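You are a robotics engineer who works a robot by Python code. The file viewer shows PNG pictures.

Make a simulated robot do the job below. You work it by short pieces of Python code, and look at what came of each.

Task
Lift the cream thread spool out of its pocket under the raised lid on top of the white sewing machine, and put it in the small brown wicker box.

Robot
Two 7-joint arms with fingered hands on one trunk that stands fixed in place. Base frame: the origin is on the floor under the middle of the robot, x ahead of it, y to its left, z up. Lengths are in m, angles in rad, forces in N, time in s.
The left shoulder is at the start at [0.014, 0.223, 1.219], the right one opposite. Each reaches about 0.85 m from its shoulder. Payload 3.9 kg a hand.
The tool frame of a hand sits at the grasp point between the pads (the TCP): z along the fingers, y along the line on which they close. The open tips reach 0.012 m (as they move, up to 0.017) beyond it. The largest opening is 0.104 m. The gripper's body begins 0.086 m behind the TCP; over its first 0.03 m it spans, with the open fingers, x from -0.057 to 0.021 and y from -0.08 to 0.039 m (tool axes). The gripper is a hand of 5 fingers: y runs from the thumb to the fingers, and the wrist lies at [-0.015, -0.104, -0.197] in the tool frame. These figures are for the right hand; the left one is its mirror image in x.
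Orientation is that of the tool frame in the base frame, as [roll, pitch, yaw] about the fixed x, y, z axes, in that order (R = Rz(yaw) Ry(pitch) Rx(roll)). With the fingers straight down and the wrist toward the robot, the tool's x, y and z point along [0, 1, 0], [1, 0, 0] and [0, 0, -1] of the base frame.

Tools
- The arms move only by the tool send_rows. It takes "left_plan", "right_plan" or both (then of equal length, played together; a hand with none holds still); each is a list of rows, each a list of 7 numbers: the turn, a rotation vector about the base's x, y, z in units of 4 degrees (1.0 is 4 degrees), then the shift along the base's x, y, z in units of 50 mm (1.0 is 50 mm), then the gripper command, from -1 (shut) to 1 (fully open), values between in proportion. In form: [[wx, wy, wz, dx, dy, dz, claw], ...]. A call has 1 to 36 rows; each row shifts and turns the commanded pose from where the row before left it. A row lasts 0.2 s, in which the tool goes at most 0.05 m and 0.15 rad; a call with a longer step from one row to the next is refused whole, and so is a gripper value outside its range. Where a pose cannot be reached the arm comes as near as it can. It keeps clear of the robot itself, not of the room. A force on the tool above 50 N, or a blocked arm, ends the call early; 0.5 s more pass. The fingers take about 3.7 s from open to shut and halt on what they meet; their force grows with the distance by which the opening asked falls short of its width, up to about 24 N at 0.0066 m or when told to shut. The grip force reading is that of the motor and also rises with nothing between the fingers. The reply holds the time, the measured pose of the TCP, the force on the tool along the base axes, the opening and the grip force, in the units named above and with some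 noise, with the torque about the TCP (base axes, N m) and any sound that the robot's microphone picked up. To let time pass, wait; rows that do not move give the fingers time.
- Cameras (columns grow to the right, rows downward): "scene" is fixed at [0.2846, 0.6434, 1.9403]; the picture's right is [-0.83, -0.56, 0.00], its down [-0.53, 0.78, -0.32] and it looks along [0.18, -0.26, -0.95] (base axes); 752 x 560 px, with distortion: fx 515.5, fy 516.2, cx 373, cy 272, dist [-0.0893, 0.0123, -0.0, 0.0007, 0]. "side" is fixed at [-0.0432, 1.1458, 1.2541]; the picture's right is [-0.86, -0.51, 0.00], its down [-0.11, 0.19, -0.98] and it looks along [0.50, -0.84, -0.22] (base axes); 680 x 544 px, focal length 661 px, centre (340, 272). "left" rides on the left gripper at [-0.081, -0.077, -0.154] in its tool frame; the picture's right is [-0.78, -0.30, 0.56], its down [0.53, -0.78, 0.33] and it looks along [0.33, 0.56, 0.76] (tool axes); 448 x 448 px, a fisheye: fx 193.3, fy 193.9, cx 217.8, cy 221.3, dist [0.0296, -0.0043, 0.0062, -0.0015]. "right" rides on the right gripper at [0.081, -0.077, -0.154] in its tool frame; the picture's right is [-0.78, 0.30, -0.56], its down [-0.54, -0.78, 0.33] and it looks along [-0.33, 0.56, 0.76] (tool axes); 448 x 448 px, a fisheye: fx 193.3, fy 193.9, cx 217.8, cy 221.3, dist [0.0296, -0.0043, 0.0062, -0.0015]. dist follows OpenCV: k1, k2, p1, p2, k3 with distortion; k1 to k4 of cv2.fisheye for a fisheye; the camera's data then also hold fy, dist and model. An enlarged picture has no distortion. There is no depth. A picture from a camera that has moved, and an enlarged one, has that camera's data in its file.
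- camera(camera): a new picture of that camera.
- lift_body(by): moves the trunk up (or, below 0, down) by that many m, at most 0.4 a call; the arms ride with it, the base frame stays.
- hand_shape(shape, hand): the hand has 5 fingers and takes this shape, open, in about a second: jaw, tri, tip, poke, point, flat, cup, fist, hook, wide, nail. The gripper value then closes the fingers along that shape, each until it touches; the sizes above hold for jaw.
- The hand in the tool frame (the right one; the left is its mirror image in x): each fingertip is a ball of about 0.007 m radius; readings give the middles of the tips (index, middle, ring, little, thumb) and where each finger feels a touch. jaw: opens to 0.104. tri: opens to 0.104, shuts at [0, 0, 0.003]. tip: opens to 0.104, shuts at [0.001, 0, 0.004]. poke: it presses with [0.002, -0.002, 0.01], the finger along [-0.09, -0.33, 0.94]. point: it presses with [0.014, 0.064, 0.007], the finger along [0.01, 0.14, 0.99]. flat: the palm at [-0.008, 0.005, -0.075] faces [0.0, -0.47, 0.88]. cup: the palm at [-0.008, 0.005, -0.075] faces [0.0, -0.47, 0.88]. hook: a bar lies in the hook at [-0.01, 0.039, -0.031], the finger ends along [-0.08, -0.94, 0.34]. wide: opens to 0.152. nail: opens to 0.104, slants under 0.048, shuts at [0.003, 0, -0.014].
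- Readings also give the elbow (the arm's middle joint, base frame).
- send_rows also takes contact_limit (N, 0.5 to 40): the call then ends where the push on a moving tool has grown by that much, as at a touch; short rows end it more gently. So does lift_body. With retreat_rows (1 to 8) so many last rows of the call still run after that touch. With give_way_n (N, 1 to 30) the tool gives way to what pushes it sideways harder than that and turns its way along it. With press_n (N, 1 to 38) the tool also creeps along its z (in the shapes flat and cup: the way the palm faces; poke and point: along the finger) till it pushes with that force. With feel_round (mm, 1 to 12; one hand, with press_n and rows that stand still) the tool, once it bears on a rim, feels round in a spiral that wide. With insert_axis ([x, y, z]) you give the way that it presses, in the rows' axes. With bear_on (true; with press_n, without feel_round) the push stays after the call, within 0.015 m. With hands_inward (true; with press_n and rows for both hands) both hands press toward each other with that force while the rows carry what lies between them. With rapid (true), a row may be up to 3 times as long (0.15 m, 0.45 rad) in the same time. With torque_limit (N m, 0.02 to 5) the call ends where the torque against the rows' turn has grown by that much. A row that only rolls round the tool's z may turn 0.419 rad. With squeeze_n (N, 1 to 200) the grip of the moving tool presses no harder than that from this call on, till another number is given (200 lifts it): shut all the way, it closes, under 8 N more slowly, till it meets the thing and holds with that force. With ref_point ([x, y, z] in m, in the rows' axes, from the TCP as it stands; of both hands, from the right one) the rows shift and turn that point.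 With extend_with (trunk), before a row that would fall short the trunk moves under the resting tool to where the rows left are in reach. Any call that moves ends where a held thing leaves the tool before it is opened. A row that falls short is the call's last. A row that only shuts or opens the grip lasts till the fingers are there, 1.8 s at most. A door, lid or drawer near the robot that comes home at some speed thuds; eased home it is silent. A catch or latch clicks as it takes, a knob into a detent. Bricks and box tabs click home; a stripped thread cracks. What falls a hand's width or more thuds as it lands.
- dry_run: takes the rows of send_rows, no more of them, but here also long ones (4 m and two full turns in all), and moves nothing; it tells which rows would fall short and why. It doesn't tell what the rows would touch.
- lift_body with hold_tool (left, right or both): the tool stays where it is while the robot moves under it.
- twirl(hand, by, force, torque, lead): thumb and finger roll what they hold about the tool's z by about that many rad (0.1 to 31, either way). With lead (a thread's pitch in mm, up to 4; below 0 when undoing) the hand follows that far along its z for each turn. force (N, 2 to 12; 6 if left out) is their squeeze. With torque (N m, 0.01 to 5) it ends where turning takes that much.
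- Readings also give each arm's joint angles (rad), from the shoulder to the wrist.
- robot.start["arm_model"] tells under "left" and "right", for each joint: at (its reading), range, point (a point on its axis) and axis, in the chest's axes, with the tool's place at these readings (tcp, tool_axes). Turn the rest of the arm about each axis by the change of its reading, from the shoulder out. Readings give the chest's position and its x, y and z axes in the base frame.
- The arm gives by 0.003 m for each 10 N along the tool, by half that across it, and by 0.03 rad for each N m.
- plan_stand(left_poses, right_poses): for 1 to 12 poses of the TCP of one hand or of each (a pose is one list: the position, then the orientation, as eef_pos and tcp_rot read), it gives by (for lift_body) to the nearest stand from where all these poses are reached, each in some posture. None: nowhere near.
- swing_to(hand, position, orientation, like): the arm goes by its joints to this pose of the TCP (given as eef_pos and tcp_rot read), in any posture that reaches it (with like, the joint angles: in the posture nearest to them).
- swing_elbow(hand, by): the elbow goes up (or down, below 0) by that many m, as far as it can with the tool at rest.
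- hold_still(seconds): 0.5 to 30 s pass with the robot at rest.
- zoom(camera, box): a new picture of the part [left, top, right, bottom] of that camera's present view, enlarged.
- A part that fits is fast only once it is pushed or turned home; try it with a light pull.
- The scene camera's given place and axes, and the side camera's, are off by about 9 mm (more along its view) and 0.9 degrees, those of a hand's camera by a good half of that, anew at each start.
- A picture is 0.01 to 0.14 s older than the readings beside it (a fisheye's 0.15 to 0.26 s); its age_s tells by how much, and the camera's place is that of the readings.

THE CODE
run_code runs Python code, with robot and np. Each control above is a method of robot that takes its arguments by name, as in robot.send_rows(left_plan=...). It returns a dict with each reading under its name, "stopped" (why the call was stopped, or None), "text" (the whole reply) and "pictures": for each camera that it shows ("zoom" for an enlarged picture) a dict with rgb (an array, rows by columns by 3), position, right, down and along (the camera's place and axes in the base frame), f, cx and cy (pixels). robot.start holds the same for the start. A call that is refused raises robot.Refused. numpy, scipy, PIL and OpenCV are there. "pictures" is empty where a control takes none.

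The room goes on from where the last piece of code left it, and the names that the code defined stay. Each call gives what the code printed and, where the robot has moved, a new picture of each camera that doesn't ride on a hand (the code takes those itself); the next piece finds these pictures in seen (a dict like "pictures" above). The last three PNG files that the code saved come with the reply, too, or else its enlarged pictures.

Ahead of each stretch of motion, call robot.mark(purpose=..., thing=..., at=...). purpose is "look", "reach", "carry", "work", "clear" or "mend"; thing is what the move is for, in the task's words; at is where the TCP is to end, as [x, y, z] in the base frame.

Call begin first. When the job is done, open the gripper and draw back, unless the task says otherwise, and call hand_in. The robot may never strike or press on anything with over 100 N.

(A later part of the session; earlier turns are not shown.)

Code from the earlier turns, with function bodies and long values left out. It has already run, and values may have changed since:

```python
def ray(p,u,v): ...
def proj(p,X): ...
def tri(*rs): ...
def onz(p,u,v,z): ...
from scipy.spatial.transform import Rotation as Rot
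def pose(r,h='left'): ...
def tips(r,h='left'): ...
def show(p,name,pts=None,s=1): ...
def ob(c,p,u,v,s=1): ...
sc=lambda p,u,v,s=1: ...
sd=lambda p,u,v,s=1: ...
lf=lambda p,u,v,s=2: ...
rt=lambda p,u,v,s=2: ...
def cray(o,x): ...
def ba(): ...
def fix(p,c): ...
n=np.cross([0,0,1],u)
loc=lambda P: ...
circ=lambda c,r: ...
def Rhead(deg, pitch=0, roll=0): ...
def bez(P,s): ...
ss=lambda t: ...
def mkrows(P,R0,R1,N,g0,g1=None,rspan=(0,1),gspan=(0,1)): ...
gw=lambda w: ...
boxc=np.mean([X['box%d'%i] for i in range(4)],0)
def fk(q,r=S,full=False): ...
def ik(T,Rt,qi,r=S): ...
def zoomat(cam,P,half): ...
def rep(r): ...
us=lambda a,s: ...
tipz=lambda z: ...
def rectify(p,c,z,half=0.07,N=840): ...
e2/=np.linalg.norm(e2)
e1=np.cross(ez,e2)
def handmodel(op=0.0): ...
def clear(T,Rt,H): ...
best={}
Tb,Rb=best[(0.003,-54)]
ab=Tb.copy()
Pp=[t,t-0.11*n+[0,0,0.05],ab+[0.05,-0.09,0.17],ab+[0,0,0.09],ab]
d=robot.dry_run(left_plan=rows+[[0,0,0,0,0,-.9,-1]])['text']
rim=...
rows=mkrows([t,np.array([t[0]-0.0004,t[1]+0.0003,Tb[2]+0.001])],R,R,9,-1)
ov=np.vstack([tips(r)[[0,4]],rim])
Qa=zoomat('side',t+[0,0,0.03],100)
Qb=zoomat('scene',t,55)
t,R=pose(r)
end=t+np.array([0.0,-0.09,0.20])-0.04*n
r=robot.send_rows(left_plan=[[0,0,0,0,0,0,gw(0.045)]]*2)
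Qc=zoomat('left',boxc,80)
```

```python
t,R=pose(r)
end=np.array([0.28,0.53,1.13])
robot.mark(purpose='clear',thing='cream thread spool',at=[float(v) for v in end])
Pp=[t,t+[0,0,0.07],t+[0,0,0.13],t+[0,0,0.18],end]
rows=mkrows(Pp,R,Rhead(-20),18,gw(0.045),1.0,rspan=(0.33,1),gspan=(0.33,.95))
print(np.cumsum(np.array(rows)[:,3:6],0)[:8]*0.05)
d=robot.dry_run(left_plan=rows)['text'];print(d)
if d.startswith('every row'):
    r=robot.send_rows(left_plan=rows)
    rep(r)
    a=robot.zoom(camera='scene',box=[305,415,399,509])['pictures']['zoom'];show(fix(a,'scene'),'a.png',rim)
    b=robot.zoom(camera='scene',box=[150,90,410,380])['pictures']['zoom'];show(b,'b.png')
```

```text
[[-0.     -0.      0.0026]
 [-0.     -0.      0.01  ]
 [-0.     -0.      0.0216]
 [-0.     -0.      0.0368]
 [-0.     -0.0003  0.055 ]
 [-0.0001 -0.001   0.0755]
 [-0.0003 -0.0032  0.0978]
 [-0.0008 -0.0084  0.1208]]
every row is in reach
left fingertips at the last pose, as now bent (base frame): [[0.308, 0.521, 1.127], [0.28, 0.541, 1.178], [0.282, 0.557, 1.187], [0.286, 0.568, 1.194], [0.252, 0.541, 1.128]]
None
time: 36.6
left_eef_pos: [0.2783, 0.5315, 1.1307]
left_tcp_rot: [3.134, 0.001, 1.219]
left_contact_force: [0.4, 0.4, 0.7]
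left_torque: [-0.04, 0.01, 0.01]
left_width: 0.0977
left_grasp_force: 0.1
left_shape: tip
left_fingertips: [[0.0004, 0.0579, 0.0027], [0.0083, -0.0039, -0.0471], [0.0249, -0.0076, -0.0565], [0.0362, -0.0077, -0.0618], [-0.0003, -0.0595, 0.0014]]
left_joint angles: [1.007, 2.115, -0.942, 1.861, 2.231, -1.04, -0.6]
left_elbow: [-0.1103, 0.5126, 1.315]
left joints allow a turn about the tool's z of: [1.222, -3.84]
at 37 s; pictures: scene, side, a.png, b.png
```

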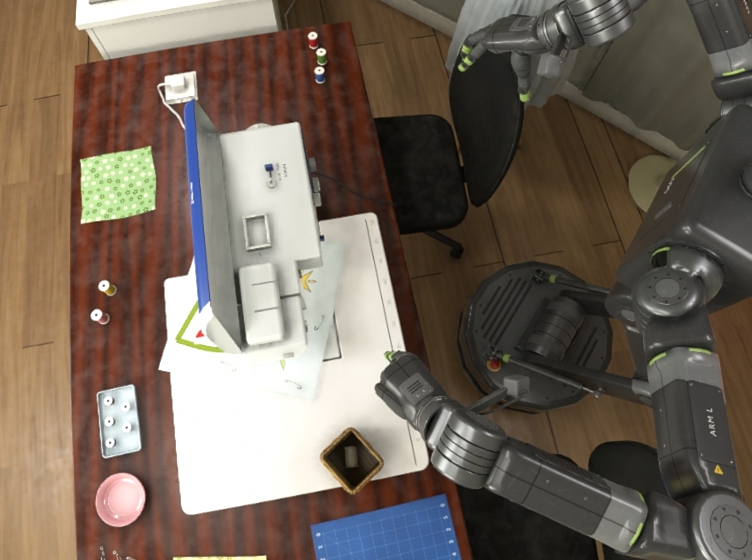

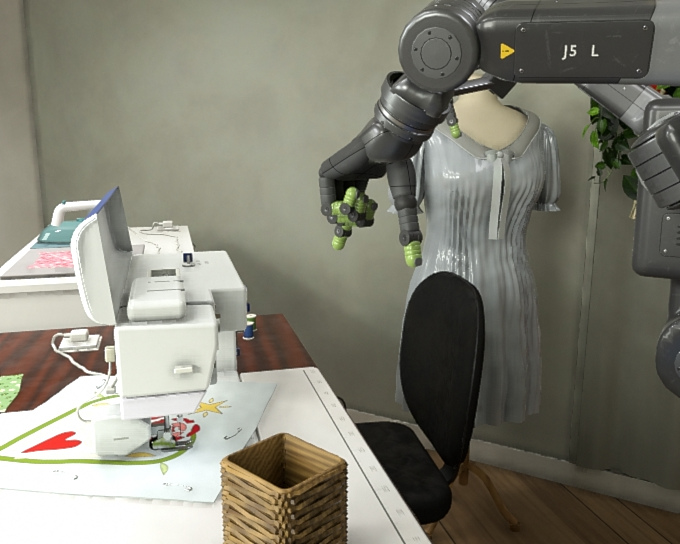

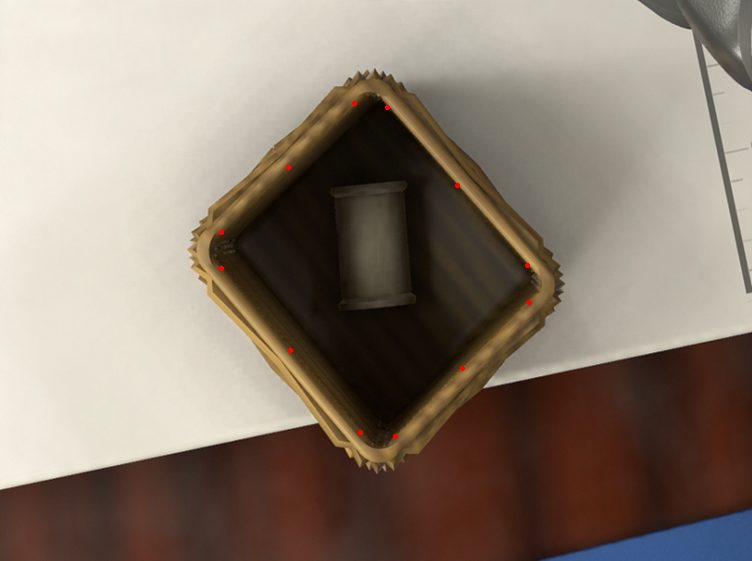

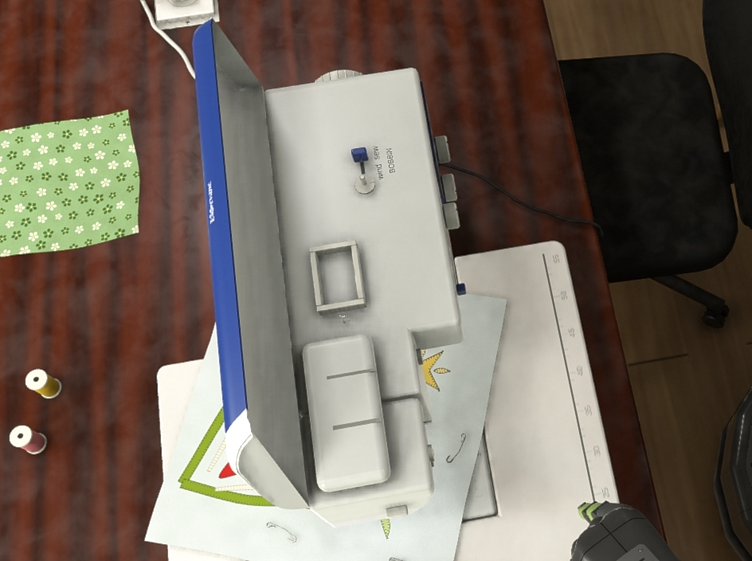

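Request:
hand_in()

```text
Handed in.
```

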